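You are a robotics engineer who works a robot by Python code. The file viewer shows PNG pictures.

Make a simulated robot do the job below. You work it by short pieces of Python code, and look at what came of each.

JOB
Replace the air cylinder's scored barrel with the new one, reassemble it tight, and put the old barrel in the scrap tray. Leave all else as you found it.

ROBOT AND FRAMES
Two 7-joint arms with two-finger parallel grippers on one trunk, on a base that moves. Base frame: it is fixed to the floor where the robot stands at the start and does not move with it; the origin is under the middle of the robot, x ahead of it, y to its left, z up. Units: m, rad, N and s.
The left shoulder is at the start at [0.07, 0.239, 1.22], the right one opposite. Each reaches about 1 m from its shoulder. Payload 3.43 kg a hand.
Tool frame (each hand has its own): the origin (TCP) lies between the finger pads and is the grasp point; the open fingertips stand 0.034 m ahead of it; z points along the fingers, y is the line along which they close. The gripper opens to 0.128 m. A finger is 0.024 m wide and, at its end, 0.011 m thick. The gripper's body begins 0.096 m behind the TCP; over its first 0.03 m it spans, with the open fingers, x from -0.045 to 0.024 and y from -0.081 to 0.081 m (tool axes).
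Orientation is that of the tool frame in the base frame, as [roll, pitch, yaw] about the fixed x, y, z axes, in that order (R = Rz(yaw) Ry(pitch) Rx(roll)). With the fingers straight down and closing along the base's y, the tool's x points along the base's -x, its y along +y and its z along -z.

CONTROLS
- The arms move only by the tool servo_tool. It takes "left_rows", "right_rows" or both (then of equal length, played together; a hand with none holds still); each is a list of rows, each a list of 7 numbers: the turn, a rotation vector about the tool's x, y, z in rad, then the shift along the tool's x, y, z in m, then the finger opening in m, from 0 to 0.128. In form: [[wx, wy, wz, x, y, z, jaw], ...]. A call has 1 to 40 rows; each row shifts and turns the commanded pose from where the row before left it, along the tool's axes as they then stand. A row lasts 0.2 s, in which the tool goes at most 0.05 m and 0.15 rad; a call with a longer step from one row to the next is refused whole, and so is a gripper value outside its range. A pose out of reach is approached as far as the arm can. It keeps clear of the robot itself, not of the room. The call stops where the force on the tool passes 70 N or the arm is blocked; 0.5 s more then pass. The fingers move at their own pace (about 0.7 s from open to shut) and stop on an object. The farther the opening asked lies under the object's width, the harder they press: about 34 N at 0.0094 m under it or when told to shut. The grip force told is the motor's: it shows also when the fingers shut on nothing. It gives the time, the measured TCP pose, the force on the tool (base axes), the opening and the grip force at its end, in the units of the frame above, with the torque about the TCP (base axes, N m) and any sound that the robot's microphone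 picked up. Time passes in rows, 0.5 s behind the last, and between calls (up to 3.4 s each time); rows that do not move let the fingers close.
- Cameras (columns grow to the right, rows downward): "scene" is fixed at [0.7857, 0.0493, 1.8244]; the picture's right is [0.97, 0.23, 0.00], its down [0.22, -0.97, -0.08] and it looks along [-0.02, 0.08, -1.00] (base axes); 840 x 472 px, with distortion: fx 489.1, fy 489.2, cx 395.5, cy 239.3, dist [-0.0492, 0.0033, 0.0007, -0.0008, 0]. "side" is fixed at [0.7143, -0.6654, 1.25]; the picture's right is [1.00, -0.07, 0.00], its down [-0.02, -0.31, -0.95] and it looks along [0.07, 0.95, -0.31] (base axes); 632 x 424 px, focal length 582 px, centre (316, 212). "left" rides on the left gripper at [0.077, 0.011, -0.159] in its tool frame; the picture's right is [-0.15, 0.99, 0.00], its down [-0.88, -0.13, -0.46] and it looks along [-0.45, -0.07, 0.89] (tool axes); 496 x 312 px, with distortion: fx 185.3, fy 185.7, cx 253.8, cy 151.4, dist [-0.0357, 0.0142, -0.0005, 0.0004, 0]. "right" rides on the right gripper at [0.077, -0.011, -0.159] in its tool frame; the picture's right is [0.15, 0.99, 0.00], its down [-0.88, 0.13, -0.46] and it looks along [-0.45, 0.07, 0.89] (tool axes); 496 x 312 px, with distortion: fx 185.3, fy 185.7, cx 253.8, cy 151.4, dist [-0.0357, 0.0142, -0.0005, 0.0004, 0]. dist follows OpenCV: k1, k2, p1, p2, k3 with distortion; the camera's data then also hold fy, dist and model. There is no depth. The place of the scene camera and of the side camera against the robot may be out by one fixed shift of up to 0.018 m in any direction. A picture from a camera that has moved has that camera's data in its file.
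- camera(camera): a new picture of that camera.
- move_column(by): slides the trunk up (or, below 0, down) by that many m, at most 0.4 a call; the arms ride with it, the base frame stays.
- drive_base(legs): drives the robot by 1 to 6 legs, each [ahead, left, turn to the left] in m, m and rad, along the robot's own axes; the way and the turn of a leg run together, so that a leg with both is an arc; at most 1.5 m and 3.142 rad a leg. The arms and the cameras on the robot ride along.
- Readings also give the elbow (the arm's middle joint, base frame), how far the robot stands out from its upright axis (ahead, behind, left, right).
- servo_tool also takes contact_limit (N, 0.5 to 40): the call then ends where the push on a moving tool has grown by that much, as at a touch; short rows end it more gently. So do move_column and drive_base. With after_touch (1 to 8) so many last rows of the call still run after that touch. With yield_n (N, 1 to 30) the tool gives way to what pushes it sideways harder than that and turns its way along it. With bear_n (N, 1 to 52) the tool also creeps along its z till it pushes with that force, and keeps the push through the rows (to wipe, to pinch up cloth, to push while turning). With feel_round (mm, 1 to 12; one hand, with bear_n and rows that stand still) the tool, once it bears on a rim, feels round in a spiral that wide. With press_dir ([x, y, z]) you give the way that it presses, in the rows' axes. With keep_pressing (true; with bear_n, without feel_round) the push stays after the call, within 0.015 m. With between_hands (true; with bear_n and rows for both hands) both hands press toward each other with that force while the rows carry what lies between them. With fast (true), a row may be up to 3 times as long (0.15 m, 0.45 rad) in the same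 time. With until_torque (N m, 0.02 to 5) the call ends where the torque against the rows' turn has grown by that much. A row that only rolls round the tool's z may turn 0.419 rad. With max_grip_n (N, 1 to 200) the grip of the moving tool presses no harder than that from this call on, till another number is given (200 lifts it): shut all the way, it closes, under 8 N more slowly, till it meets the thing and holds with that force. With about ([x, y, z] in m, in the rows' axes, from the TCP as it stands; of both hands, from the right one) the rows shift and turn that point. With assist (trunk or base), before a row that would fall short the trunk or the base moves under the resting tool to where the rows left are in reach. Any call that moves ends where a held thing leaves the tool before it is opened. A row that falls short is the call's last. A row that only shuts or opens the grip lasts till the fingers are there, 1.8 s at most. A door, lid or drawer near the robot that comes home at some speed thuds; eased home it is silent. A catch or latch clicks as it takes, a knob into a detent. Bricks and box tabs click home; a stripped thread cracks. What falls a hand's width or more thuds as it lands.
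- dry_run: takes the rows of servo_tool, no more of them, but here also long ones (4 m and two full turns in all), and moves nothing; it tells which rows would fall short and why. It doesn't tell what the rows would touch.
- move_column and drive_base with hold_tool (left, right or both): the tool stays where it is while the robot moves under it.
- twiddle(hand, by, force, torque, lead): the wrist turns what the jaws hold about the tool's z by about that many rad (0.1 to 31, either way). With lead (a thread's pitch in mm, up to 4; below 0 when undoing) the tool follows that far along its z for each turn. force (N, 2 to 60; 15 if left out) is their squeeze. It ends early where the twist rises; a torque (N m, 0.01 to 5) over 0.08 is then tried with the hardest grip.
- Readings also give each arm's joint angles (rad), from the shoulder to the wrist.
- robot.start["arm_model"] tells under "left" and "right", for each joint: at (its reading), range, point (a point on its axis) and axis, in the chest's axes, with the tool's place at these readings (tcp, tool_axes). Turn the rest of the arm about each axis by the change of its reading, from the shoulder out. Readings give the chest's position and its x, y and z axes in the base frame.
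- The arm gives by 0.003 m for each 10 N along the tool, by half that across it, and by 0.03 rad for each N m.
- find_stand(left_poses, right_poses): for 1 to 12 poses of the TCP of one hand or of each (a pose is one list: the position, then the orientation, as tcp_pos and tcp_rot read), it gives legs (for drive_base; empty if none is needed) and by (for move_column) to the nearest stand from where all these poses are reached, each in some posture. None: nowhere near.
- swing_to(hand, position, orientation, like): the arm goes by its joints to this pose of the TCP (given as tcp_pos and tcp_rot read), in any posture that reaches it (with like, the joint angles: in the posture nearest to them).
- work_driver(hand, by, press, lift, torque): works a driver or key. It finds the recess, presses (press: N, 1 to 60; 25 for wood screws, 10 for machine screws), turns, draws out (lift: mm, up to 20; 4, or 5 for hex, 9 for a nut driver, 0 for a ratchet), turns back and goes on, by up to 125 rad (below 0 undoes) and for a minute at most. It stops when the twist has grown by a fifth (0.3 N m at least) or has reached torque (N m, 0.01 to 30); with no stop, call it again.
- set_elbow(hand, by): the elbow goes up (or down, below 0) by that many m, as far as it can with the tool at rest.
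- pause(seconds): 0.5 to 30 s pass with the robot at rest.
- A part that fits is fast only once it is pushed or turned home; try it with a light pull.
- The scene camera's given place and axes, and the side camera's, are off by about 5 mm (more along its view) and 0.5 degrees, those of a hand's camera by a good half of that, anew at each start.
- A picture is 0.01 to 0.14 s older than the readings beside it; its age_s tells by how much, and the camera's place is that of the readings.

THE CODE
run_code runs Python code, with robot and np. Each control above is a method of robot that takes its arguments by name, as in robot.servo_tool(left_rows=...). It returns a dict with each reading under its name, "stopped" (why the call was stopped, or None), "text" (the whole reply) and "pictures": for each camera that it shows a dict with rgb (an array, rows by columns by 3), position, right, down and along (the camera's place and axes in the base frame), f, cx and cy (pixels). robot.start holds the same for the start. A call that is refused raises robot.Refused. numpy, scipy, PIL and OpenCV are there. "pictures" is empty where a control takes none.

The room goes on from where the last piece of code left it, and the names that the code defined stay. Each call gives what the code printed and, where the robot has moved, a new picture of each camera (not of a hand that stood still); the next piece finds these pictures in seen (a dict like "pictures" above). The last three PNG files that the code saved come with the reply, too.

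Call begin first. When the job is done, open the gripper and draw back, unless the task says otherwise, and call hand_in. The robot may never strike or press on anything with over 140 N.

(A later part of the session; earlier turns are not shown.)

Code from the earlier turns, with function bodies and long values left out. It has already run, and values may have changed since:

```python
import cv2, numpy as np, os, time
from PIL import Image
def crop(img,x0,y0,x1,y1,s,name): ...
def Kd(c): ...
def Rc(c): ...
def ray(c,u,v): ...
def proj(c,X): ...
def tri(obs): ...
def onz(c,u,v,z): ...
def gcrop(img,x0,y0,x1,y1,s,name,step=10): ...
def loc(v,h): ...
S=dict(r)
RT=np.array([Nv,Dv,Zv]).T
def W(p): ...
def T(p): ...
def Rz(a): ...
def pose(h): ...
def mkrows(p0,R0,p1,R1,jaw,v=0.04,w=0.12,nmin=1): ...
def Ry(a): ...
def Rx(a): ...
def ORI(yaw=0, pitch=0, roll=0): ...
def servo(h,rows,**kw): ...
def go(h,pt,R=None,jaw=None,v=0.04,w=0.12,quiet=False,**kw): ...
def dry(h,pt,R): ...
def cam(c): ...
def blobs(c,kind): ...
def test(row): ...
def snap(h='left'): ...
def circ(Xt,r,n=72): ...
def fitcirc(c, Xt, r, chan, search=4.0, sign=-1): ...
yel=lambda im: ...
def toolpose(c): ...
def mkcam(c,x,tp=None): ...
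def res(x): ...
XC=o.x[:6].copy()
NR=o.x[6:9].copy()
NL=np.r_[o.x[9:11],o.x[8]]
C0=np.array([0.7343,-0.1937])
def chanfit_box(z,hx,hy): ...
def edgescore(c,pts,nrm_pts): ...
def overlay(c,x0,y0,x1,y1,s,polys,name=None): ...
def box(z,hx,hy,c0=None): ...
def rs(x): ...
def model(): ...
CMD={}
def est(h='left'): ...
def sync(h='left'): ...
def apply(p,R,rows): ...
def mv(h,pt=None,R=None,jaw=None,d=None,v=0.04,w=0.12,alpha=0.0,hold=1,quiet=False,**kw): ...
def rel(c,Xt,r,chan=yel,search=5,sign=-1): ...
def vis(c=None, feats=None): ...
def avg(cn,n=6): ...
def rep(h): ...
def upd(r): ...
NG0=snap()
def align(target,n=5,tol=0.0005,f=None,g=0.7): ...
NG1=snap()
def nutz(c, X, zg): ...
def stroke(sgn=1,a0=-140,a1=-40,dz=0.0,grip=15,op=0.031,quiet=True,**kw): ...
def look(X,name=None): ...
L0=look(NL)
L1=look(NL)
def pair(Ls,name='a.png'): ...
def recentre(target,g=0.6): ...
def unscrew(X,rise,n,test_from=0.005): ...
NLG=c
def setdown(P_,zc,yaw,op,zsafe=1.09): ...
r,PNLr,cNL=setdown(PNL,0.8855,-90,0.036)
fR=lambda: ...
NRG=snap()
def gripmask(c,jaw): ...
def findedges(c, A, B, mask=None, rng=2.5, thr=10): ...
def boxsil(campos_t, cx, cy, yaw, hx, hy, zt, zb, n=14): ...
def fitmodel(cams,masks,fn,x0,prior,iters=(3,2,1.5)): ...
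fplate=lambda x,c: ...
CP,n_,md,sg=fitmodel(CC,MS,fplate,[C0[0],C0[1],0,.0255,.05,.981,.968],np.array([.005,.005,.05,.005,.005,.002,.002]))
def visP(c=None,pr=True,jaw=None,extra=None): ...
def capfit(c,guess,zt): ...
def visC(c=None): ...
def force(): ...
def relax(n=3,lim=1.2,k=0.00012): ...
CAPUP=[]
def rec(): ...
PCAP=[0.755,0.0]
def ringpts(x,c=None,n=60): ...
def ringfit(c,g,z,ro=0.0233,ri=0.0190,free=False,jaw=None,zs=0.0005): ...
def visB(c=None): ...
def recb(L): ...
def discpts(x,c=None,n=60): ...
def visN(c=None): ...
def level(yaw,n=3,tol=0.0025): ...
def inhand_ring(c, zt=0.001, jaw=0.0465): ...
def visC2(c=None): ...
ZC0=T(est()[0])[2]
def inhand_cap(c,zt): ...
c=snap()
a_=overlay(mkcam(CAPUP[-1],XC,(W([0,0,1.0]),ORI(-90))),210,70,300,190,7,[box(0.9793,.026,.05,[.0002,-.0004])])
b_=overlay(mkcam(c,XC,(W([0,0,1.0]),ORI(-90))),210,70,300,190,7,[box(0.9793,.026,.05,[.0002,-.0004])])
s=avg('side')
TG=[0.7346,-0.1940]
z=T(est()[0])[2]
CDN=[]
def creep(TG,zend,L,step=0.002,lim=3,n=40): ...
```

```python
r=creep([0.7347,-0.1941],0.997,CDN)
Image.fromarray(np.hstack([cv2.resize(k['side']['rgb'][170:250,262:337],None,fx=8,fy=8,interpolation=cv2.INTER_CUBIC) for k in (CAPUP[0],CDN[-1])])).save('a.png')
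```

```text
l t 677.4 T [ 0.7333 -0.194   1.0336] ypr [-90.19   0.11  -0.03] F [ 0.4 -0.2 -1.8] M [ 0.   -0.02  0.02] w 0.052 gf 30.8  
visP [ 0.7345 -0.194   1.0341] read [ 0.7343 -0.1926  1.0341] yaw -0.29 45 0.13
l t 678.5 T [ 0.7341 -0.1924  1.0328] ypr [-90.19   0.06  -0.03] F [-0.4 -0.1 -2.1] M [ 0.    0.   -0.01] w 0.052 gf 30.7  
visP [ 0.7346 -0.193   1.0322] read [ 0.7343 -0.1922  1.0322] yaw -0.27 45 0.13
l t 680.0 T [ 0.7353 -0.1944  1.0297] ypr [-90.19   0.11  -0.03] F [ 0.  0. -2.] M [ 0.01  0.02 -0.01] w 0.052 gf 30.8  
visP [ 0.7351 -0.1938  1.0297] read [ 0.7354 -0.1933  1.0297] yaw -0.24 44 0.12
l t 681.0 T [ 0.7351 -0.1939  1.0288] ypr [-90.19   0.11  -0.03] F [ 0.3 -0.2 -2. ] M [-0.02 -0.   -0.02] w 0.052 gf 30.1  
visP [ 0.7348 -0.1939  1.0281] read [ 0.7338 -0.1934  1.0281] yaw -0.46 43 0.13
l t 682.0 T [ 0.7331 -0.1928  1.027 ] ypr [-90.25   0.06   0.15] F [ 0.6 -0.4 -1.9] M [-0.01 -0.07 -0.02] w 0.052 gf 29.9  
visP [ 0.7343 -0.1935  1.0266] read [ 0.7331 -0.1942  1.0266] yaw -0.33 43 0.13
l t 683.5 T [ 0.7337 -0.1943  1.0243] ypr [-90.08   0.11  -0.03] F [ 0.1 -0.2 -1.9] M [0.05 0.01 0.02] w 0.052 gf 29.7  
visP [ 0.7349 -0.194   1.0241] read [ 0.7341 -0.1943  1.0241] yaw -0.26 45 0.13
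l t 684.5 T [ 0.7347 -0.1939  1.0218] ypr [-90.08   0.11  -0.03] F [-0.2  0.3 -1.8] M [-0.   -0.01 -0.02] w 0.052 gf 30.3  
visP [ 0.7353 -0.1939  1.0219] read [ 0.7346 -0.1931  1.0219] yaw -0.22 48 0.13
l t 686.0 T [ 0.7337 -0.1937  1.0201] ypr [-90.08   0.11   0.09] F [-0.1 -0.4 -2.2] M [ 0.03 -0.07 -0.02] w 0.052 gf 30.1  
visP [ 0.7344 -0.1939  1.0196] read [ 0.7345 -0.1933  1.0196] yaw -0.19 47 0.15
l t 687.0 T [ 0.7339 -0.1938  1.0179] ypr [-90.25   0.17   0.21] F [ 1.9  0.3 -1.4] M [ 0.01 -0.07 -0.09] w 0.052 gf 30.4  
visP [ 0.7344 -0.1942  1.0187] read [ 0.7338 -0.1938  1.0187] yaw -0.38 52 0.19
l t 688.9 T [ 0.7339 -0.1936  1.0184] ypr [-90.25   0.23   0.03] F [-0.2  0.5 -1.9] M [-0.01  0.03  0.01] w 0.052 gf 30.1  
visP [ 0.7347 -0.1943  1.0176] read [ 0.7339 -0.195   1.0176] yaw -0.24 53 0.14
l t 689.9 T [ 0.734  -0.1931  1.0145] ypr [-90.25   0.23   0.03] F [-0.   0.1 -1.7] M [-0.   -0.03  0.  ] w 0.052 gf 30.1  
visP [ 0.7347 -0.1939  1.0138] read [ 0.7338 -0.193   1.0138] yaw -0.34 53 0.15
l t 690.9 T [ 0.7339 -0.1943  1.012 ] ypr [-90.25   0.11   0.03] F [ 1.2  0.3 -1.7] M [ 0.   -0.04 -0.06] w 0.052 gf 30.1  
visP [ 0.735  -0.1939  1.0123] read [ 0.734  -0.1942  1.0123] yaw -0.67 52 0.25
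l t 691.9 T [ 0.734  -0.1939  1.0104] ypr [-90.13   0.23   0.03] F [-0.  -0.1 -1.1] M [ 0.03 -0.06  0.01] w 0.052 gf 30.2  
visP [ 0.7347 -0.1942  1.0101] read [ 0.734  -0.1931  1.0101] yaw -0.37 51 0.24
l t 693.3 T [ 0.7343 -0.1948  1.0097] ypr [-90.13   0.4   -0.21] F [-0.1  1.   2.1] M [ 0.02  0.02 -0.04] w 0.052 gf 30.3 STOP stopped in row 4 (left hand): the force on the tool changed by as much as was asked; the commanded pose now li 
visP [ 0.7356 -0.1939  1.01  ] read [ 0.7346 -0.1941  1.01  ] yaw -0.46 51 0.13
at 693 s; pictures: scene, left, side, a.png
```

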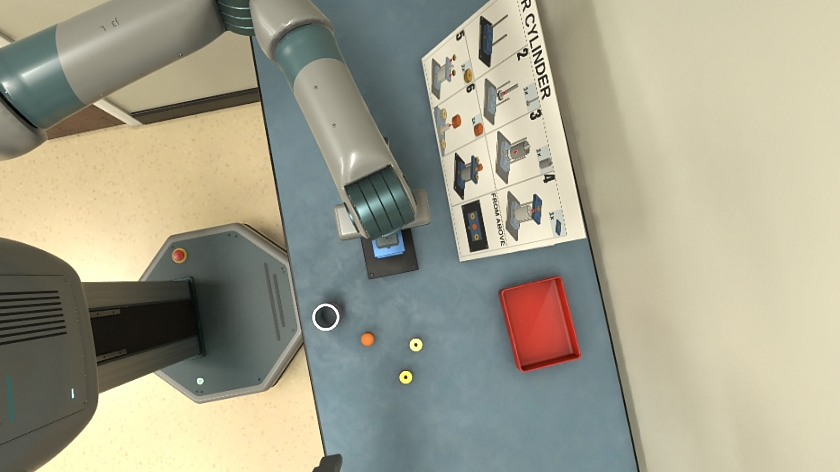

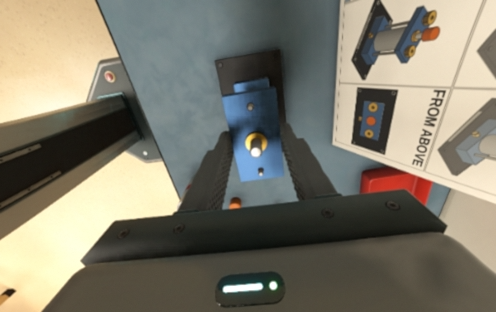

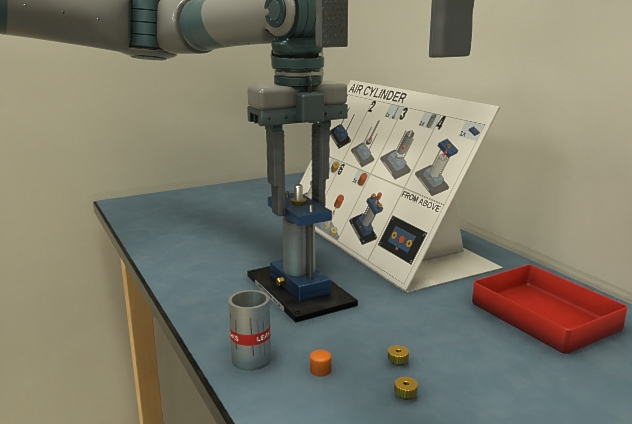

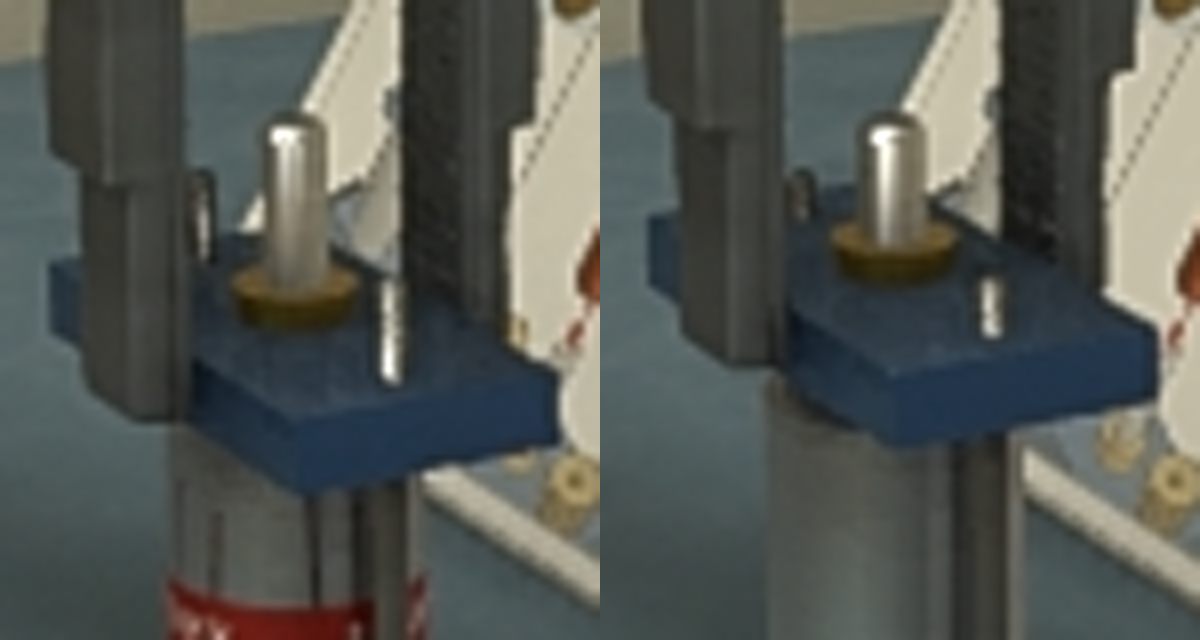

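```python
for k in CAPUP[:8]: visP(k,jaw=0.0517)
mv('left',d=[0,0,0.002],v=0.001,hold=3)
mv('left',R=RT@Rz(np.radians(-0.35))@RT.T@CMD['left'][1],hold=3);visP()
r=creep([0.7349,-0.1943],0.997,CDN,step=0.0015,lim=4,n=12)
Image.fromarray(np.hstack([cv2.resize(k['side']['rgb'][170:250,262:337],None,fx=8,fy=8,interpolation=cv2.INTER_CUBIC) for k in (CAPUP[0],CDN[-1])])).save('a.png')
```

```text
visP [ 0.735  -0.1942  1.0005] read [ 0.7354 -0.1948  1.0005] yaw -0.17 46 0.17
visP [ 0.7342 -0.1946  1.0019] read [ 0.7344 -0.1943  1.0019] yaw -0.12 47 0.12
visP [ 0.7352 -0.194   1.0031] read [ 0.7346 -0.1935  1.0031] yaw -0.19 49 0.25
visP [ 0.7352 -0.1949  1.0075] read [ 0.7346 -0.1943  1.0075] yaw -0.15 50 0.14
visP [ 0.7353 -0.1952  1.0103] read [ 0.7359 -0.1947  1.0103] yaw -0.32 53 0.21
visP [ 0.7355 -0.1943  1.0147] read [ 0.7343 -0.1942  1.0147] yaw -0.3 53 0.23
visP [ 0.7357 -0.1946  1.018 ] read [ 0.7359 -0.1943  1.018 ] yaw -0.29 52 0.24
visP [ 0.7347 -0.1954  1.0231] read [ 0.7354 -0.1951  1.0231] yaw -0.2 44 0.12
l t 694.3 T [ 0.734  -0.1943  1.0124] ypr [-90.19   0.4    0.09] F [ 1.4  0.2 -2.4] M [ 0.03 -0.07 -0.02] w 0.052 gf 29.8  
l t 695.2 T [ 0.734  -0.1939  1.012 ] ypr [-90.19   0.4    0.09] F [ 2.1 -0.4 -1.2] M [-0.02 -0.1  -0.04] w 0.052 gf 29.7  
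visP [ 0.7344 -0.1937  1.0124] read [ 0.7329 -0.1938  1.0124] yaw -0.28 50 0.24
l t 696.2 T [ 0.7341 -0.1947  1.0126] ypr [-90.08   0.34   0.03] F [ 0.8  0.3 -2.2] M [ 0.06 -0.03 -0.02] w 0.052 gf 30.2  
visP [ 0.7346 -0.1941  1.0118] read [ 0.7342 -0.1936  1.0118] yaw -0.38 51 0.24
l t 697.8 T [ 0.7343 -0.195   1.0124] ypr [-90.59   0.46  -0.15] F [0.6 1.3 1.2] M [-0.05  0.01 -0.01] w 0.052 gf 29.9 STOP stopped in row 4 (left hand): the force on the tool changed by as much as was asked; the commanded pose now li 
visP [ 0.7347 -0.1948  1.012 ] read [ 0.7339 -0.1945  1.012 ] yaw -0.25 52 0.22
at 698 s; pictures: scene, side, a.png
```

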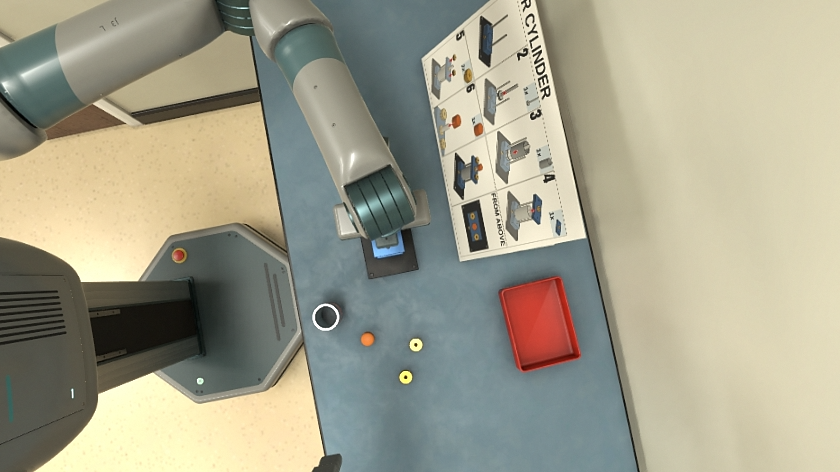

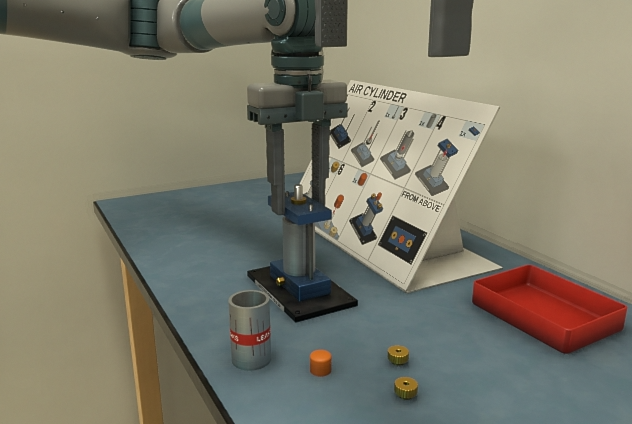

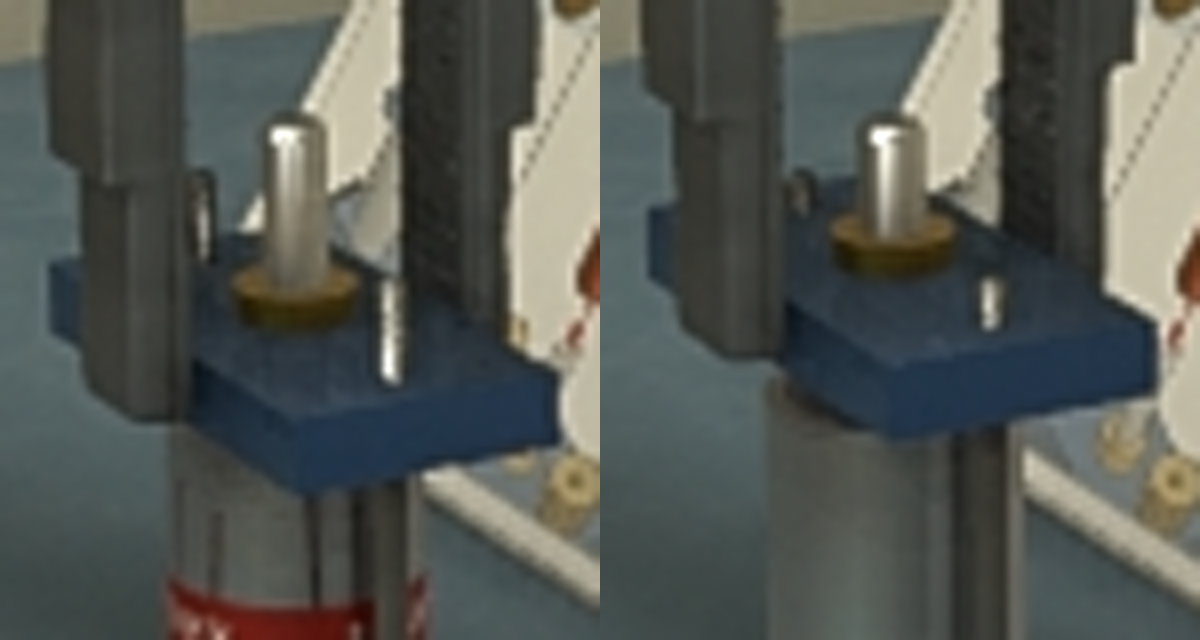

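```python
mv('left',d=[0.0005,0.0002,0.002],v=0.001,hold=3)
mv('left',R=RT@Ry(0)@Rx(np.radians(-0.3))@RT.T@CMD['left'][1],hold=3);visP()
for k in range(9):
    r=mv('left',d=[0,0,-0.002],v=0.001,hold=3,contact_limit=8)
    recb(CDN);p=visP(CDN[-1])
    if r['stopped'] or force()[2]>5: break
    relax(lim=1.0)
Image.fromarray(np.hstack([cv2.resize(k['side']['rgb'][170:250,262:337],None,fx=8,fy=8,interpolation=cv2.INTER_CUBIC) for k in (CAPUP[0],CDN[-1])])).save('a.png')
Image.fromarray(np.hstack([cv2.resize(k['rgb'][80:190,215:295],None,fx=8,fy=8,interpolation=cv2.INTER_CUBIC) for k in (CAPUP[4],CDN[-1])])).save('b.png')
```

```text
l t 699.0 T [ 0.7343 -0.1941  1.0129] ypr [-90.48   0.57  -0.15] F [-0.6  0.9 -2.4] M [0.   0.05 0.02] w 0.052 gf 30.3  
l t 699.9 T [ 0.7345 -0.1938  1.0126] ypr [-90.53   0.06  -0.03] F [-0.7  0.4 -1.6] M [0.04 0.02 0.03] w 0.052 gf 30.0  
visP [ 0.7353 -0.1943  1.0119] read [ 0.7347 -0.1944  1.0119] yaw -0.56 53 0.17
l t 701.1 T [ 0.7345 -0.1941  1.0117] ypr [-90.53   0.17   0.09] F [-1.1  1.  -1.4] M [0.05 0.04 0.06] w 0.052 gf 30.3  
visP [ 0.7352 -0.1944  1.0106] read [ 0.7338 -0.1938  1.0106] yaw -0.37 52 0.14
l t 705.3 T [ 0.7341 -0.1926  1.01  ] ypr [-90.59  -0.17   0.09] F [ 0.2 -0.3 -2.1] M [0.   0.01 0.04] w 0.052 gf 30.6  
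visP [ 0.7348 -0.1935  1.0104] read [ 0.7343 -0.194   1.0104] yaw -0.34 50 0.12
l t 706.5 T [ 0.7353 -0.1934  1.0074] ypr [-90.59  -0.06   0.03] F [-0.4 -0.3 -1.9] M [0.04 0.05 0.01] w 0.052 gf 30.6  
visP [ 0.7349 -0.1934  1.0067] read [ 0.7353 -0.1931  1.0067] yaw -0.12 48 0.19
l t 707.7 T [ 0.7356 -0.1942  1.0056] ypr [-90.53  -0.06   0.03] F [-1.7 -1.1 -1.3] M [-0.02  0.03  0.05] w 0.052 gf 29.7  
visP [ 0.735  -0.1937  1.0051] read [ 0.7344 -0.194   1.0051] yaw -0.09 48 0.13
l t 710.7 T [ 0.7343 -0.1932  1.0048] ypr [-90.59  -0.06   0.03] F [-1.3  0.2 -1.8] M [0.04 0.02 0.  ] w 0.052 gf 30.2  
visP [ 0.735  -0.1942  1.004 ] read [ 0.7341 -0.1939  1.004 ] yaw -0.19 49 0.21
l t 714.6 T [ 0.7351 -0.194   1.0011] ypr [-90.59  -0.06   0.03] F [ 0.   1.  -1.7] M [0.03 0.03 0.02] w 0.052 gf 30.1  
visP [ 0.7347 -0.1942  1.0004] read [ 0.7342 -0.1943  1.0004] yaw -0.36 50 0.25
l t 715.8 T [ 0.7354 -0.1939  1.0008] ypr [-90.59  -0.06   0.09] F [-0.3  2.3  2. ] M [ 0.02  0.05 -0.01] w 0.052 gf 30.2  
visP [ 0.7349 -0.1943  1.0001] read [ 0.7343 -0.1942  1.0001] yaw -0.31 44 0.22
l t 718.8 T [ 0.7349 -0.1938  1.0009] ypr [-90.59  -0.06   0.44] F [ 2.3 -0.6  8.3] M [ 0.02 -0.03  0.  ] w 0.052 gf 30.5  
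visP [ 0.7344 -0.1941  1.0005] read [ 0.7345 -0.194   1.0005] yaw -0.1 45 0.23
at 719 s; pictures: scene, left, side, a.png, b.png
```

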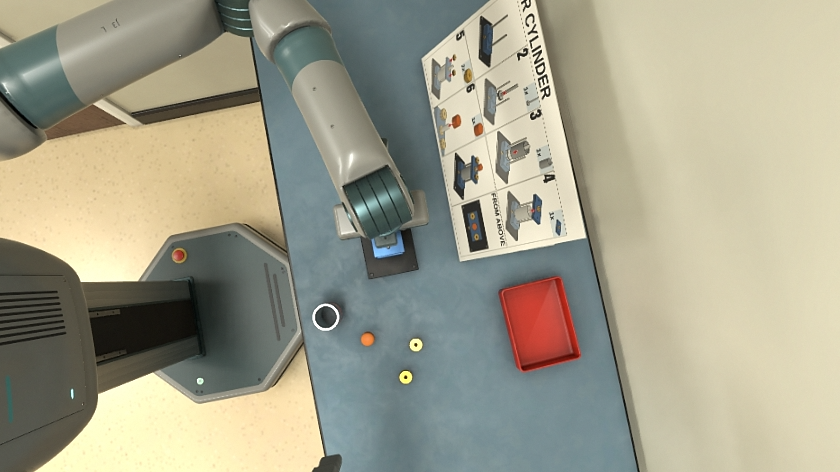

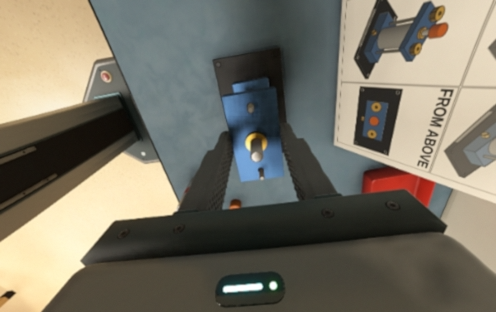

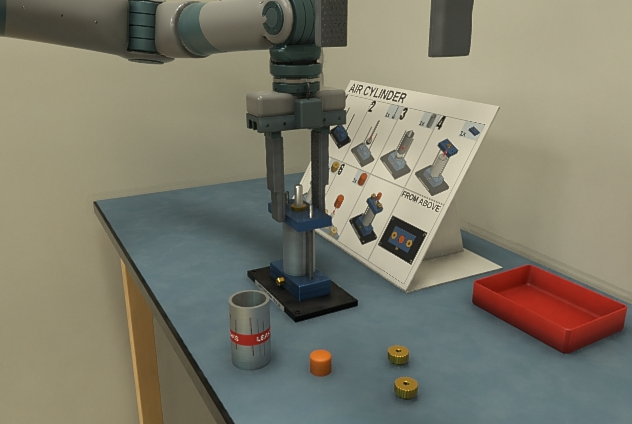

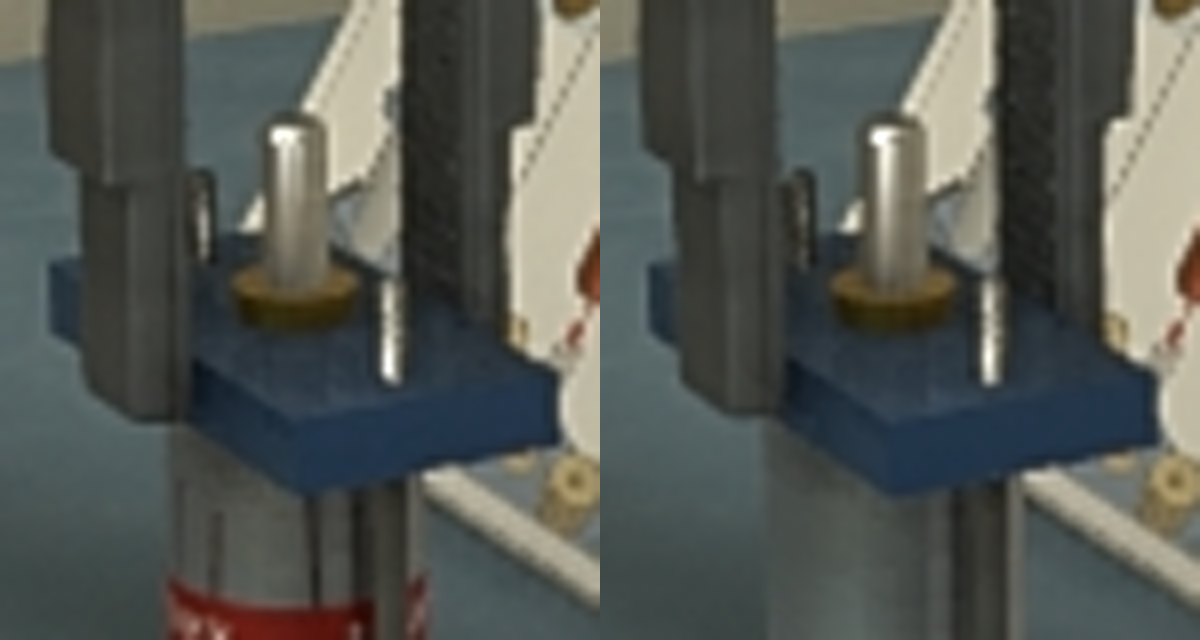

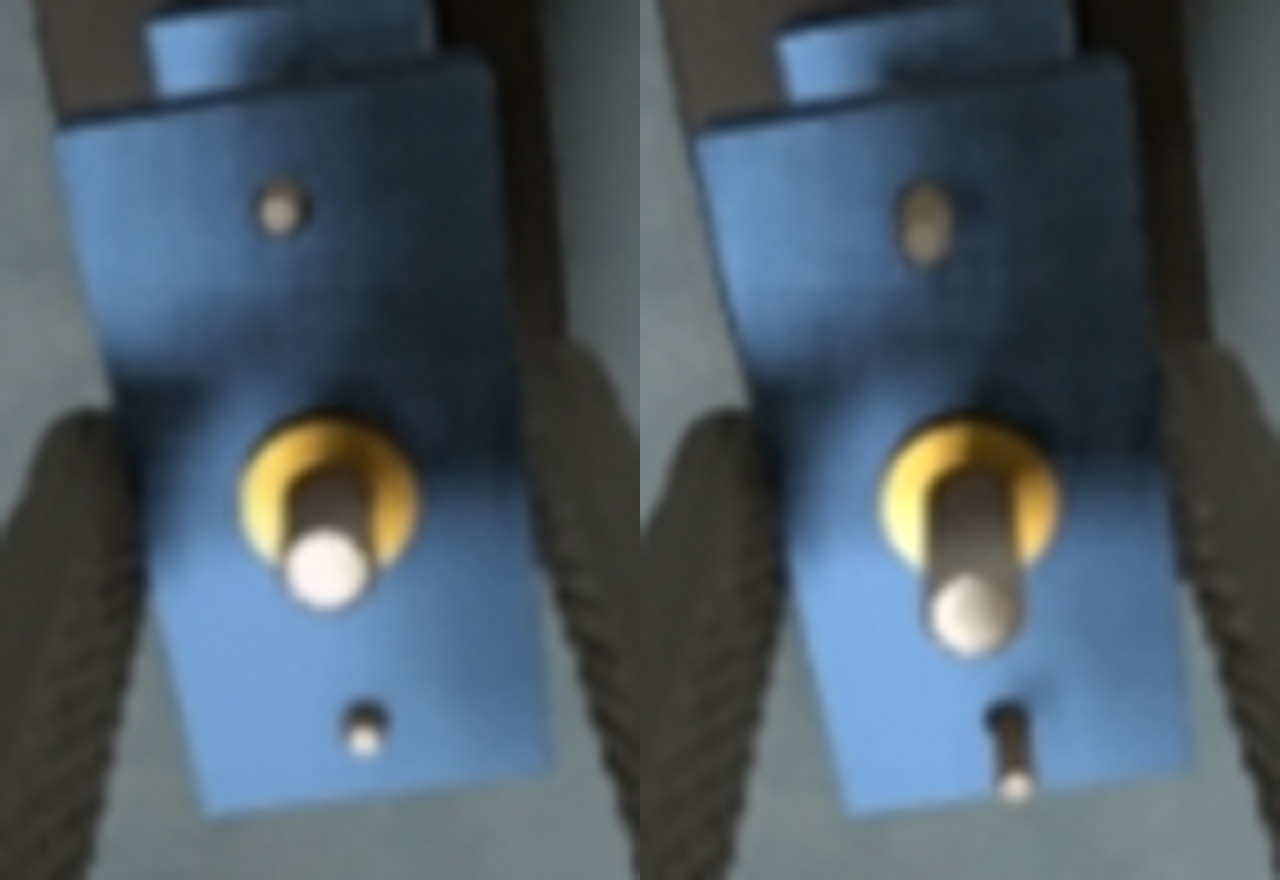

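```python
mv('left',d=[0,0,0.0015],v=0.001,hold=2)
mv('left',jaw=0.066,hold=5)
mv('left',d=[0,0,0.03],v=0.006)
mv('left',d=[0,0,0.045],v=0.015,alpha=0.5)
c=snap();visC(c);visP(c); cCAPon=c
sCAPon=avg('side')
def pick_nut(Pr):
    Pn=np.r_[Pr[:2],0.8675]
    mv('left',[Pn[0],Pn[1],1.075],ORI(-90),jaw=0.036,alpha=0.5,quiet=True)
    mv('left',[Pn[0],Pn[1],0.92],v=0.025,alpha=0.5,quiet=True)
    f=lambda: vis(feats=[Pn])
    level(-90,2)
    align(Pn,f=f,n=2)
    z=T(est()[0])[2]
    mv('left',d=[0,0,0.8875-z],v=0.003,contact_limit=3)
    align(Pn,f=f,n=5,tol=0.0004)
    z=T(est()[0])[2]
    mv('left',jaw=0.0,hold=5,max_grip_n=20)
    mv('left',d=[0,0,0.015],v=0.004)
    c=snap(); print('grip z',z,'nut px',nutpx(c))
    return z,c
def nutpx(c,zt=0.0198):
    cc=mkcam(c,XC,(W([0,0,1.0]),ORI(-90))); uv,dr,s=fitcirc(cc,[0,0,1-zt],0.012,yel,3)
    return uv.round(2),round(dr,2),(T(onz(cc,uv[0],uv[1],1-zt))[:2]*1000).round(2)
print('at removal',nutpx(NLG),nutpx(cNL),nutpx(NRG))
zgL,cgL=pick_nut(PNLr)
gcrop(cgL['rgb'],220,100,290,180,8,'b.png')
```

```text
l t 719.7 T [ 0.735  -0.1938  1.0009] ypr [-90.59  -0.11   0.38] F [ 2.  -0.8  4.1] M [-0.02 -0.05  0.  ] w 0.052 gf 29.7  
l t 722.1 T [ 0.7355 -0.1942  1.001 ] ypr [-90.53  -0.06   0.15] F [-0.1 -0.  -0.2] M [-0.03 -0.02 -0.01] w 0.0656 gf 0.0  
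l t 723.7 T [ 0.735  -0.1942  1.0307] ypr [-90.53  -0.17   0.15] F [ 0.5 -0.2  0.5] M [-0.01  0.01  0.01] w 0.0656 gf 0.0  
l t 724.8 T [ 0.7326 -0.195   1.0743] ypr [-90.53  -0.06   0.21] F [-0.3  0.3 -0.3] M [ 0.   -0.02 -0.02] w 0.0656 gf 0.1  
visC [ 0.7325 -0.1937  1.0745] read [ 0.7317 -0.1947  1.0745] yaw -0.28 z 0.9794 82 0.11
visP [ 0.7331 -0.195   1.0745] read [ 0.7317 -0.1947  1.0745] yaw -0.06 69 0.13
at removal (array([255.87, 140.6 ]), np.float64(-0.12), array([ 0.28, -0.36])) (array([255.66, 140.45]), np.float64(-0.02), array([ 0.09, -0.16])) (array([255.91, 141.26]), np.float64(-0.15), array([ 0.21, -1.11]))
level [ 0.12  0.09 -0.03]
level [ 0.15  0.11 -0.03]
vis tcp [ 0.7529 -0.4162  0.9186] read [ 0.7526 -0.4153  0.9186] errs [[0.28, -0.84]]
vis tcp [ 0.7508 -0.4187  0.9183] read [ 0.7503 -0.4189  0.9183] errs [[0.49, 0.19]]
vis tcp [ 0.751  -0.4186  0.9181] read [ 0.7506 -0.4187  0.9181] errs [[0.47, 0.09]]
l t 734.2 T [ 0.7516 -0.4184  0.8863] ypr [-90.08   0.06  -0.03] F [ 0.3 -0.5 -1.1] M [ 0.01  0.03 -0.03] w 0.0357 gf 0.1  
vis tcp [ 0.7515 -0.4183  0.8867] read [ 0.7513 -0.4196  0.8867] errs [[0.18, 1.25]]
l t 735.9 T [ 0.7516 -0.4183  0.8866] ypr [-90.08   0.23  -0.15] F [-0.2  0.  -0.1] M [-0.01  0.   -0.03] w 0.0237 gf 18.6  
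l t 737.3 T [ 0.7519 -0.418   0.9025] ypr [-90.08   0.23  -0.15] F [-0.4 -0.2  0.1] M [ 0.02  0.04 -0.02] w 0.0237 gf 18.8  
grip z 0.8867222384093231 nut px (array([255.75, 140.92]), np.float64(-0.03), array([ 0.11, -0.7 ]))
at 737 s; pictures: scene, left, side, b.png
```

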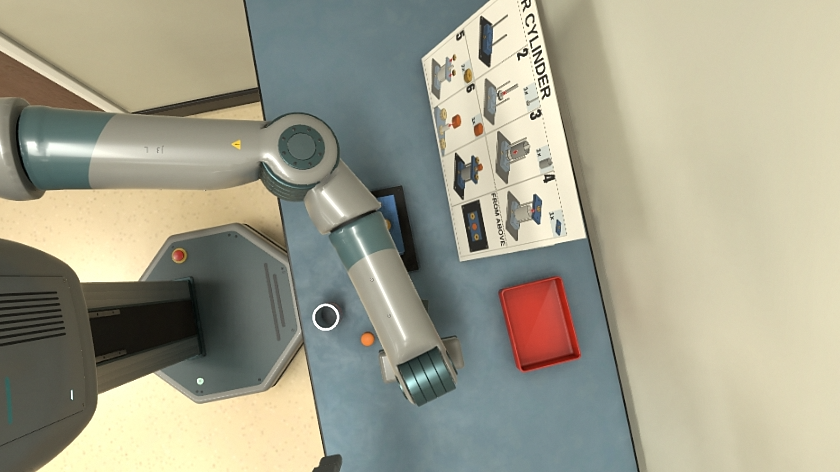

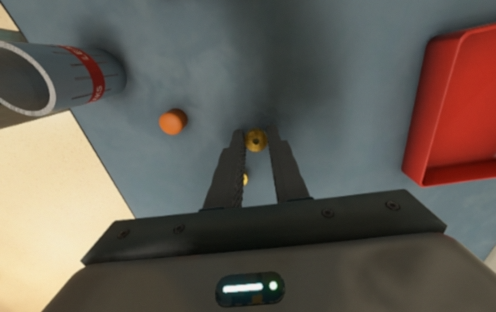

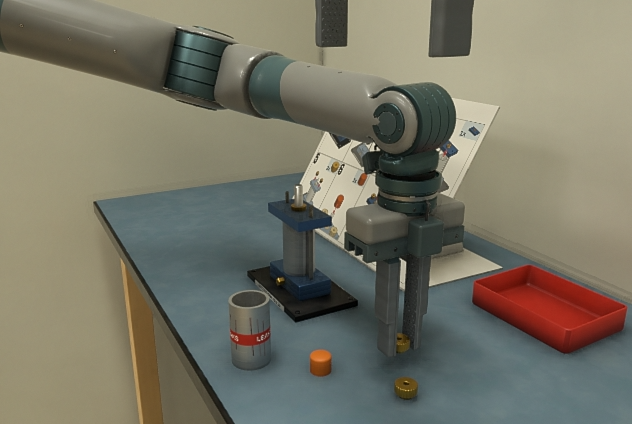

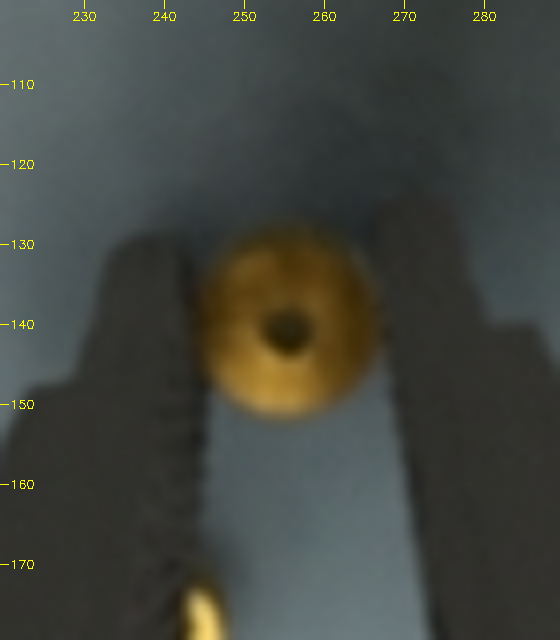

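```python
def visC(c=None,pr=True,jaw=None):
    c=snap() if c is None else c
    cc=mkcam(c,XC); m=gripmask(c,S['left_grip_width'] if jaw is None else jaw)
    m=m|(np.hypot(*(np.mgrid[:312,:496]-np.array([140.6,255.8])[:,None,None]))<15)
    x,n_,md,sg=fitmodel([cc],[m],lambda y,k:fplate([y[0],y[1],y[2],.026,.05,y[3],y[3]],k),[C0[0],C0[1],0,0.9793],np.array([.004,.004,.01,.0006]),iters=(2.5,1.5))
    p=T(toolpose(c)[0]); q=p-np.r_[x[:2]-CP[:2],0]
    if pr: print('visC',q,'read',p,'yaw',np.degrees(x[2]).round(2),'z',x[3].round(4),n_,round(md,2))
    return q
for k,j,ft in [(NG1,.034,[NL,NR]),(L0[0],.031,[NL,NR]),(L1[0],.031,[NR]),(NLG,.024,[NR]),(NG0,.034,[NL,NR])]:
    vis(k,ft);visC(k,jaw=j);visP(k,jaw=j);print()
mv('left',[PNLr[0],PNLr[1],1.075],v=0.025,alpha=0.5,quiet=True)
mv('left',[NL[0],NL[1],1.075],v=0.025,alpha=0.5,quiet=True)
mv('left',[NL[0],NL[1],1.040],v=0.006,alpha=0.5,contact_limit=3)
level(-90,2)
c=snap();visC(c);visP(c)
gcrop(c['rgb'],210,100,300,200,8,'b.png')
s=avg('side');gcrop(s['rgb'],260,150,340,240,9,'a.png')
```

```text
vis tcp [ 0.7338 -0.1568  1.0166] read [ 0.7334 -0.1563  1.0166] errs [[0.38, -0.19], [0.39, -0.72]]
visC [ 0.7332 -0.1553  1.0166] read [ 0.7334 -0.1563  1.0166] yaw -0.26 z 0.9791 16 0.1
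visP [ 0.7343 -0.1576  1.0166] read [ 0.7334 -0.1563  1.0166] yaw -0.2 40 0.12

vis tcp [ 0.7341 -0.1578  1.013 ] read [ 0.7341 -0.1561  1.013 ] errs [[-0.02, -1.11], [0.13, -2.19]]
visC [ 0.7334 -0.1561  1.013 ] read [ 0.7341 -0.1561  1.013 ] yaw -0.25 z 0.9786 14 0.03
visP [ 0.7347 -0.158   1.013 ] read [ 0.7341 -0.1561  1.013 ] yaw -0.1 43 0.13

vis tcp [ 0.7349 -0.157   1.0155] read [ 0.7351 -0.1567  1.0155] errs [[-0.19, -0.32]]
visC [ 0.7342 -0.1557  1.0155] read [ 0.7351 -0.1567  1.0155] yaw -0.16 z 0.9792 13 0.05
visP [ 0.7355 -0.1581  1.0155] read [ 0.7351 -0.1567  1.0155] yaw -0.29 43 0.08

vis tcp [ 0.7332 -0.1578  1.0448] read [ 0.7329 -0.1579  1.0448] errs [[0.29, 0.09]]
visC [ 0.733  -0.1567  1.0448] read [ 0.7329 -0.1579  1.0448] yaw 0.47 z 0.9794 19 0.1
visP [ 0.7337 -0.1588  1.0448] read [ 0.7329 -0.1579  1.0448] yaw -0.25 46 0.12

vis tcp [ 0.7353 -0.2302  1.0153] read [ 0.7358 -0.2303  1.0153] errs [[-0.58, 0.05], [-0.42, -0.02]]
visC [ 0.7347 -0.2301  1.0153] read [ 0.7358 -0.2303  1.0153] yaw 0.47 z 0.9807 47 0.09
visP [ 0.7356 -0.2308  1.0153] read [ 0.7358 -0.2303  1.0153] yaw -0.0 54 0.14

l t 743.9 T [ 0.7335 -0.1574  1.0399] ypr [-90.08   0.11  -0.15] F [ 0.2 -0.2 -0.9] M [-0.01  0.    0.  ] w 0.0237 gf 18.7  
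level [-0.25 -0.12  0.02]
level [-0.15 -0.17  0.01]
visC [ 0.7339 -0.1571  1.0404] read [ 0.7352 -0.1571  1.0404] yaw -0.13 z 0.9793 21 0.03
visP [ 0.7352 -0.1588  1.0404] read [ 0.7352 -0.1571  1.0404] yaw -0.16 46 0.09
at 745 s; pictures: scene, left, side, b.png, a.png
```

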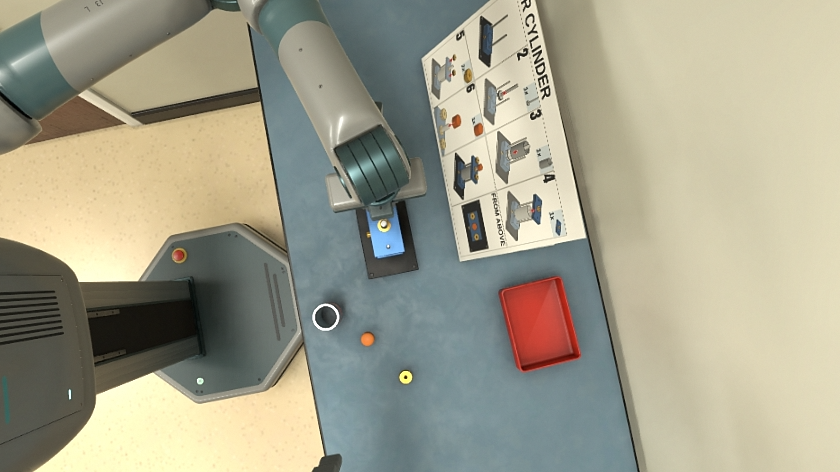

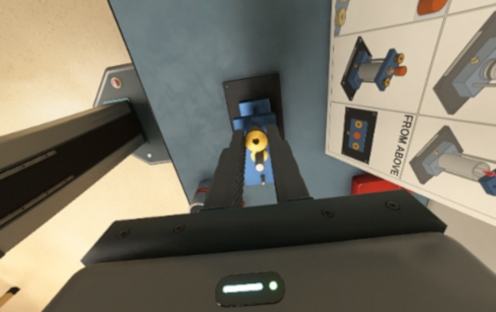

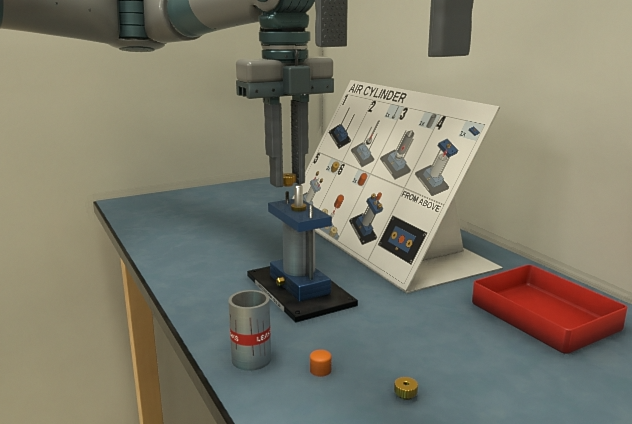

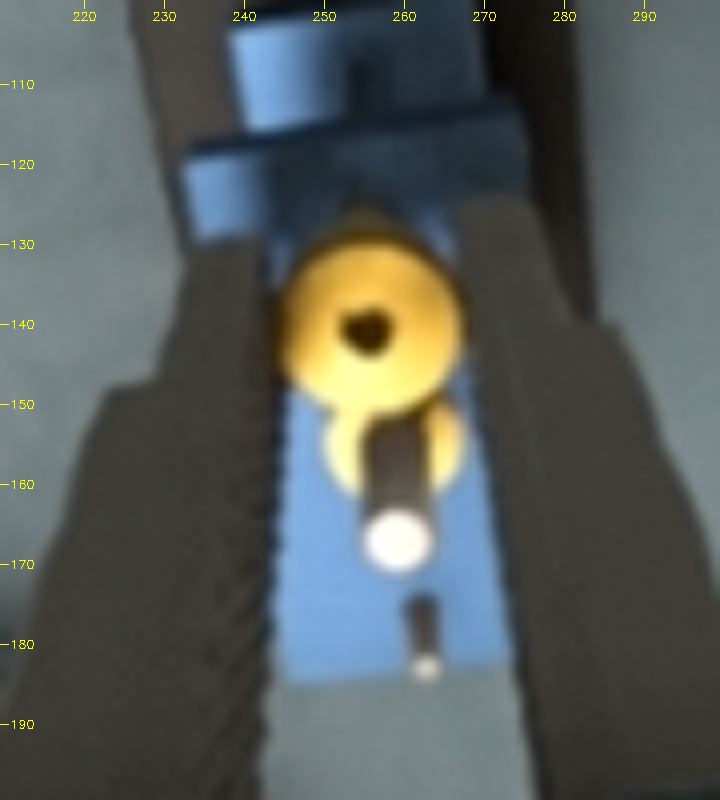

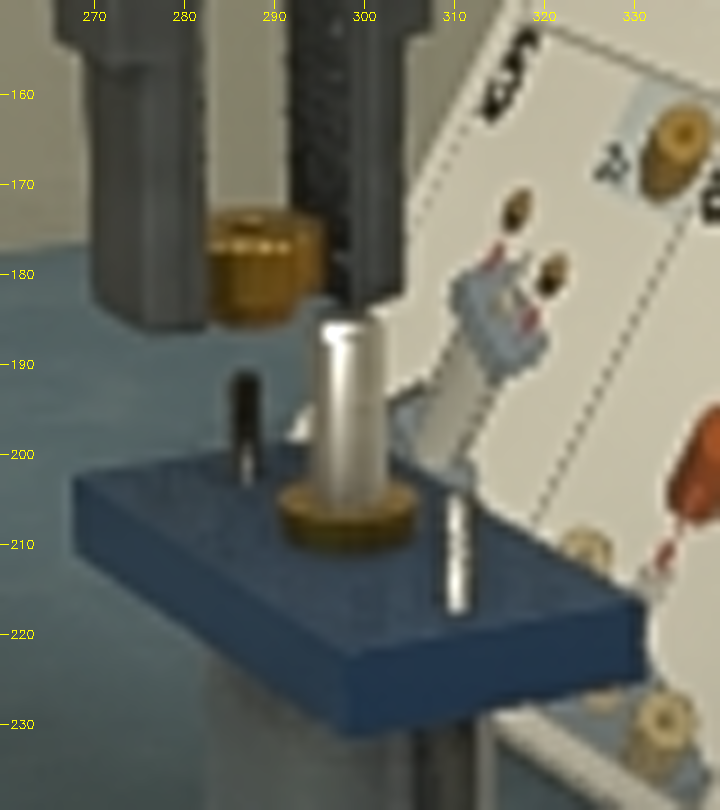

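```python
TG=[0.7347,-0.1573]
z=T(est()[0])[2]
mv('left',d=[0,0,1.035-z],v=0.002,contact_limit=3)
align(TG,f=visP,n=6,tol=0.0004)
NDN=[]
r=creep(TG,1.015,NDN,step=0.0015,lim=3,n=16)
s=avg('side');gcrop(s['rgb'],260,160,340,240,9,'a.png')
gcrop(NDN[-1]['rgb'],210,100,300,200,8,'b.png')
```

```text
l t 746.2 T [ 0.7347 -0.156   1.0355] ypr [-89.96   0.17   0.26] F [-0.  -0.3 -0.1] M [-0.03  0.   -0.02] w 0.0237 gf 18.3  
visP [ 0.7353 -0.1575  1.035 ] read [ 0.7349 -0.1556  1.035 ] yaw -0.35 44 0.01
visP [ 0.7345 -0.1574  1.0354] read [ 0.734  -0.1562  1.0354] yaw -0.44 44 0.09
l t 747.9 T [ 0.733  -0.1558  1.0326] ypr [-89.96   0.17   0.26] F [-0.   0.7  0. ] M [0.   0.01 0.  ] w 0.0237 gf 18.7  
visP [ 0.734  -0.1564  1.0325] read [ 0.7324 -0.1557  1.0325] yaw -0.36 43 0.12
l t 749.4 T [ 0.7348 -0.1558  1.032 ] ypr [-89.96   0.17   0.26] F [ 0.1 -0.3 -1. ] M [0.03 0.03 0.01] w 0.0237 gf 18.8  
visP [ 0.7361 -0.158   1.0316] read [ 0.7348 -0.1564  1.0316] yaw -0.28 45 0.12
l t 750.9 T [ 0.7336 -0.1565  1.0306] ypr [-89.96   0.17   0.26] F [-0.   0.1 -0.4] M [-0.03 -0.02 -0.01] w 0.0237 gf 18.4  
visP [ 0.7347 -0.1575  1.0305] read [ 0.7339 -0.1564  1.0305] yaw -0.28 44 0.12
l t 751.9 T [ 0.7345 -0.157   1.0296] ypr [-89.96   0.17   0.26] F [-0.2  0.4 -0. ] M [ 0.01  0.01 -0.03] w 0.0237 gf 18.2  
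visP [ 0.735  -0.1581  1.0295] read [ 0.7343 -0.157   1.0295] yaw -0.35 44 0.12
l t 753.4 T [ 0.7343 -0.1555  1.0267] ypr [-89.96   0.06   0.15] F [-1.2 -0.7 -0.3] M [-0.03  0.08 -0.03] w 0.0237 gf 18.5  
visP [ 0.7353 -0.1576  1.0273] read [ 0.7338 -0.1552  1.0273] yaw -0.38 45 0.07
l t 754.9 T [ 0.7329 -0.1566  1.0277] ypr [-89.96   0.06   0.26] F [-0.  -0.3 -0.3] M [-0.04 -0.01 -0.02] w 0.0237 gf 18.8  
visP [ 0.7343 -0.1574  1.0273] read [ 0.7342 -0.1568  1.0273] yaw -0.22 44 0.09
l t 755.9 T [ 0.7343 -0.1571  1.0264] ypr [-89.96   0.17   0.38] F [ 1.4 -0.8 -0.2] M [-0.06 -0.07  0.  ] w 0.0237 gf 18.6  
visP [ 0.7341 -0.1576  1.0257] read [ 0.734  -0.157   1.0257] yaw -0.33 44 0.11
l t 757.4 T [ 0.7338 -0.1561  1.0241] ypr [-89.96   0.06   0.26] F [ 0.1 -1.5 -0.3] M [-0.05 -0.04 -0.02] w 0.0237 gf 18.9  
visP [ 0.7347 -0.1574  1.0246] read [ 0.7345 -0.1568  1.0246] yaw -0.12 44 0.12
l t 758.4 T [ 0.7337 -0.1567  1.0227] ypr [-89.96   0.06   0.26] F [ 0.9 -0.8 -0.2] M [-0.03 -0.01  0.01] w 0.0237 gf 18.7  
visP [ 0.7342 -0.1576  1.0225] read [ 0.7337 -0.156   1.0225] yaw -0.2 45 0.11
l t 759.4 T [ 0.7331 -0.1564  1.022 ] ypr [-89.96   0.06   0.26] F [-0.5 -1.  -0.5] M [-0.06  0.05  0.01] w 0.0237 gf 18.7  
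visP [ 0.7346 -0.1573  1.0218] read [ 0.7338 -0.157   1.0218] yaw -0.15 45 0.12
l t 760.4 T [ 0.7341 -0.1557  1.0194] ypr [-89.96   0.06   0.38] F [ 1.7 -1.9  0.1] M [-0.1  -0.03 -0.02] w 0.0237 gf 18.2  
visP [ 0.7344 -0.1575  1.0201] read [ 0.7347 -0.1561  1.0201] yaw -0.23 45 0.12
l t 763.5 T [ 0.7345 -0.1564  1.0186] ypr [-89.96   0.17   0.15] F [-0.7 -0.5  0.2] M [-0.01  0.05 -0.03] w 0.0236 gf 18.1 STOP stopped in row 4 (left hand): the force on the tool changed by as much as was asked; the commanded pose now li 
visP [ 0.7348 -0.1577  1.0178] read [ 0.734  -0.156   1.0178] yaw -0.25 44 0.12
at 764 s; pictures: scene, left, side, a.png, b.png
```

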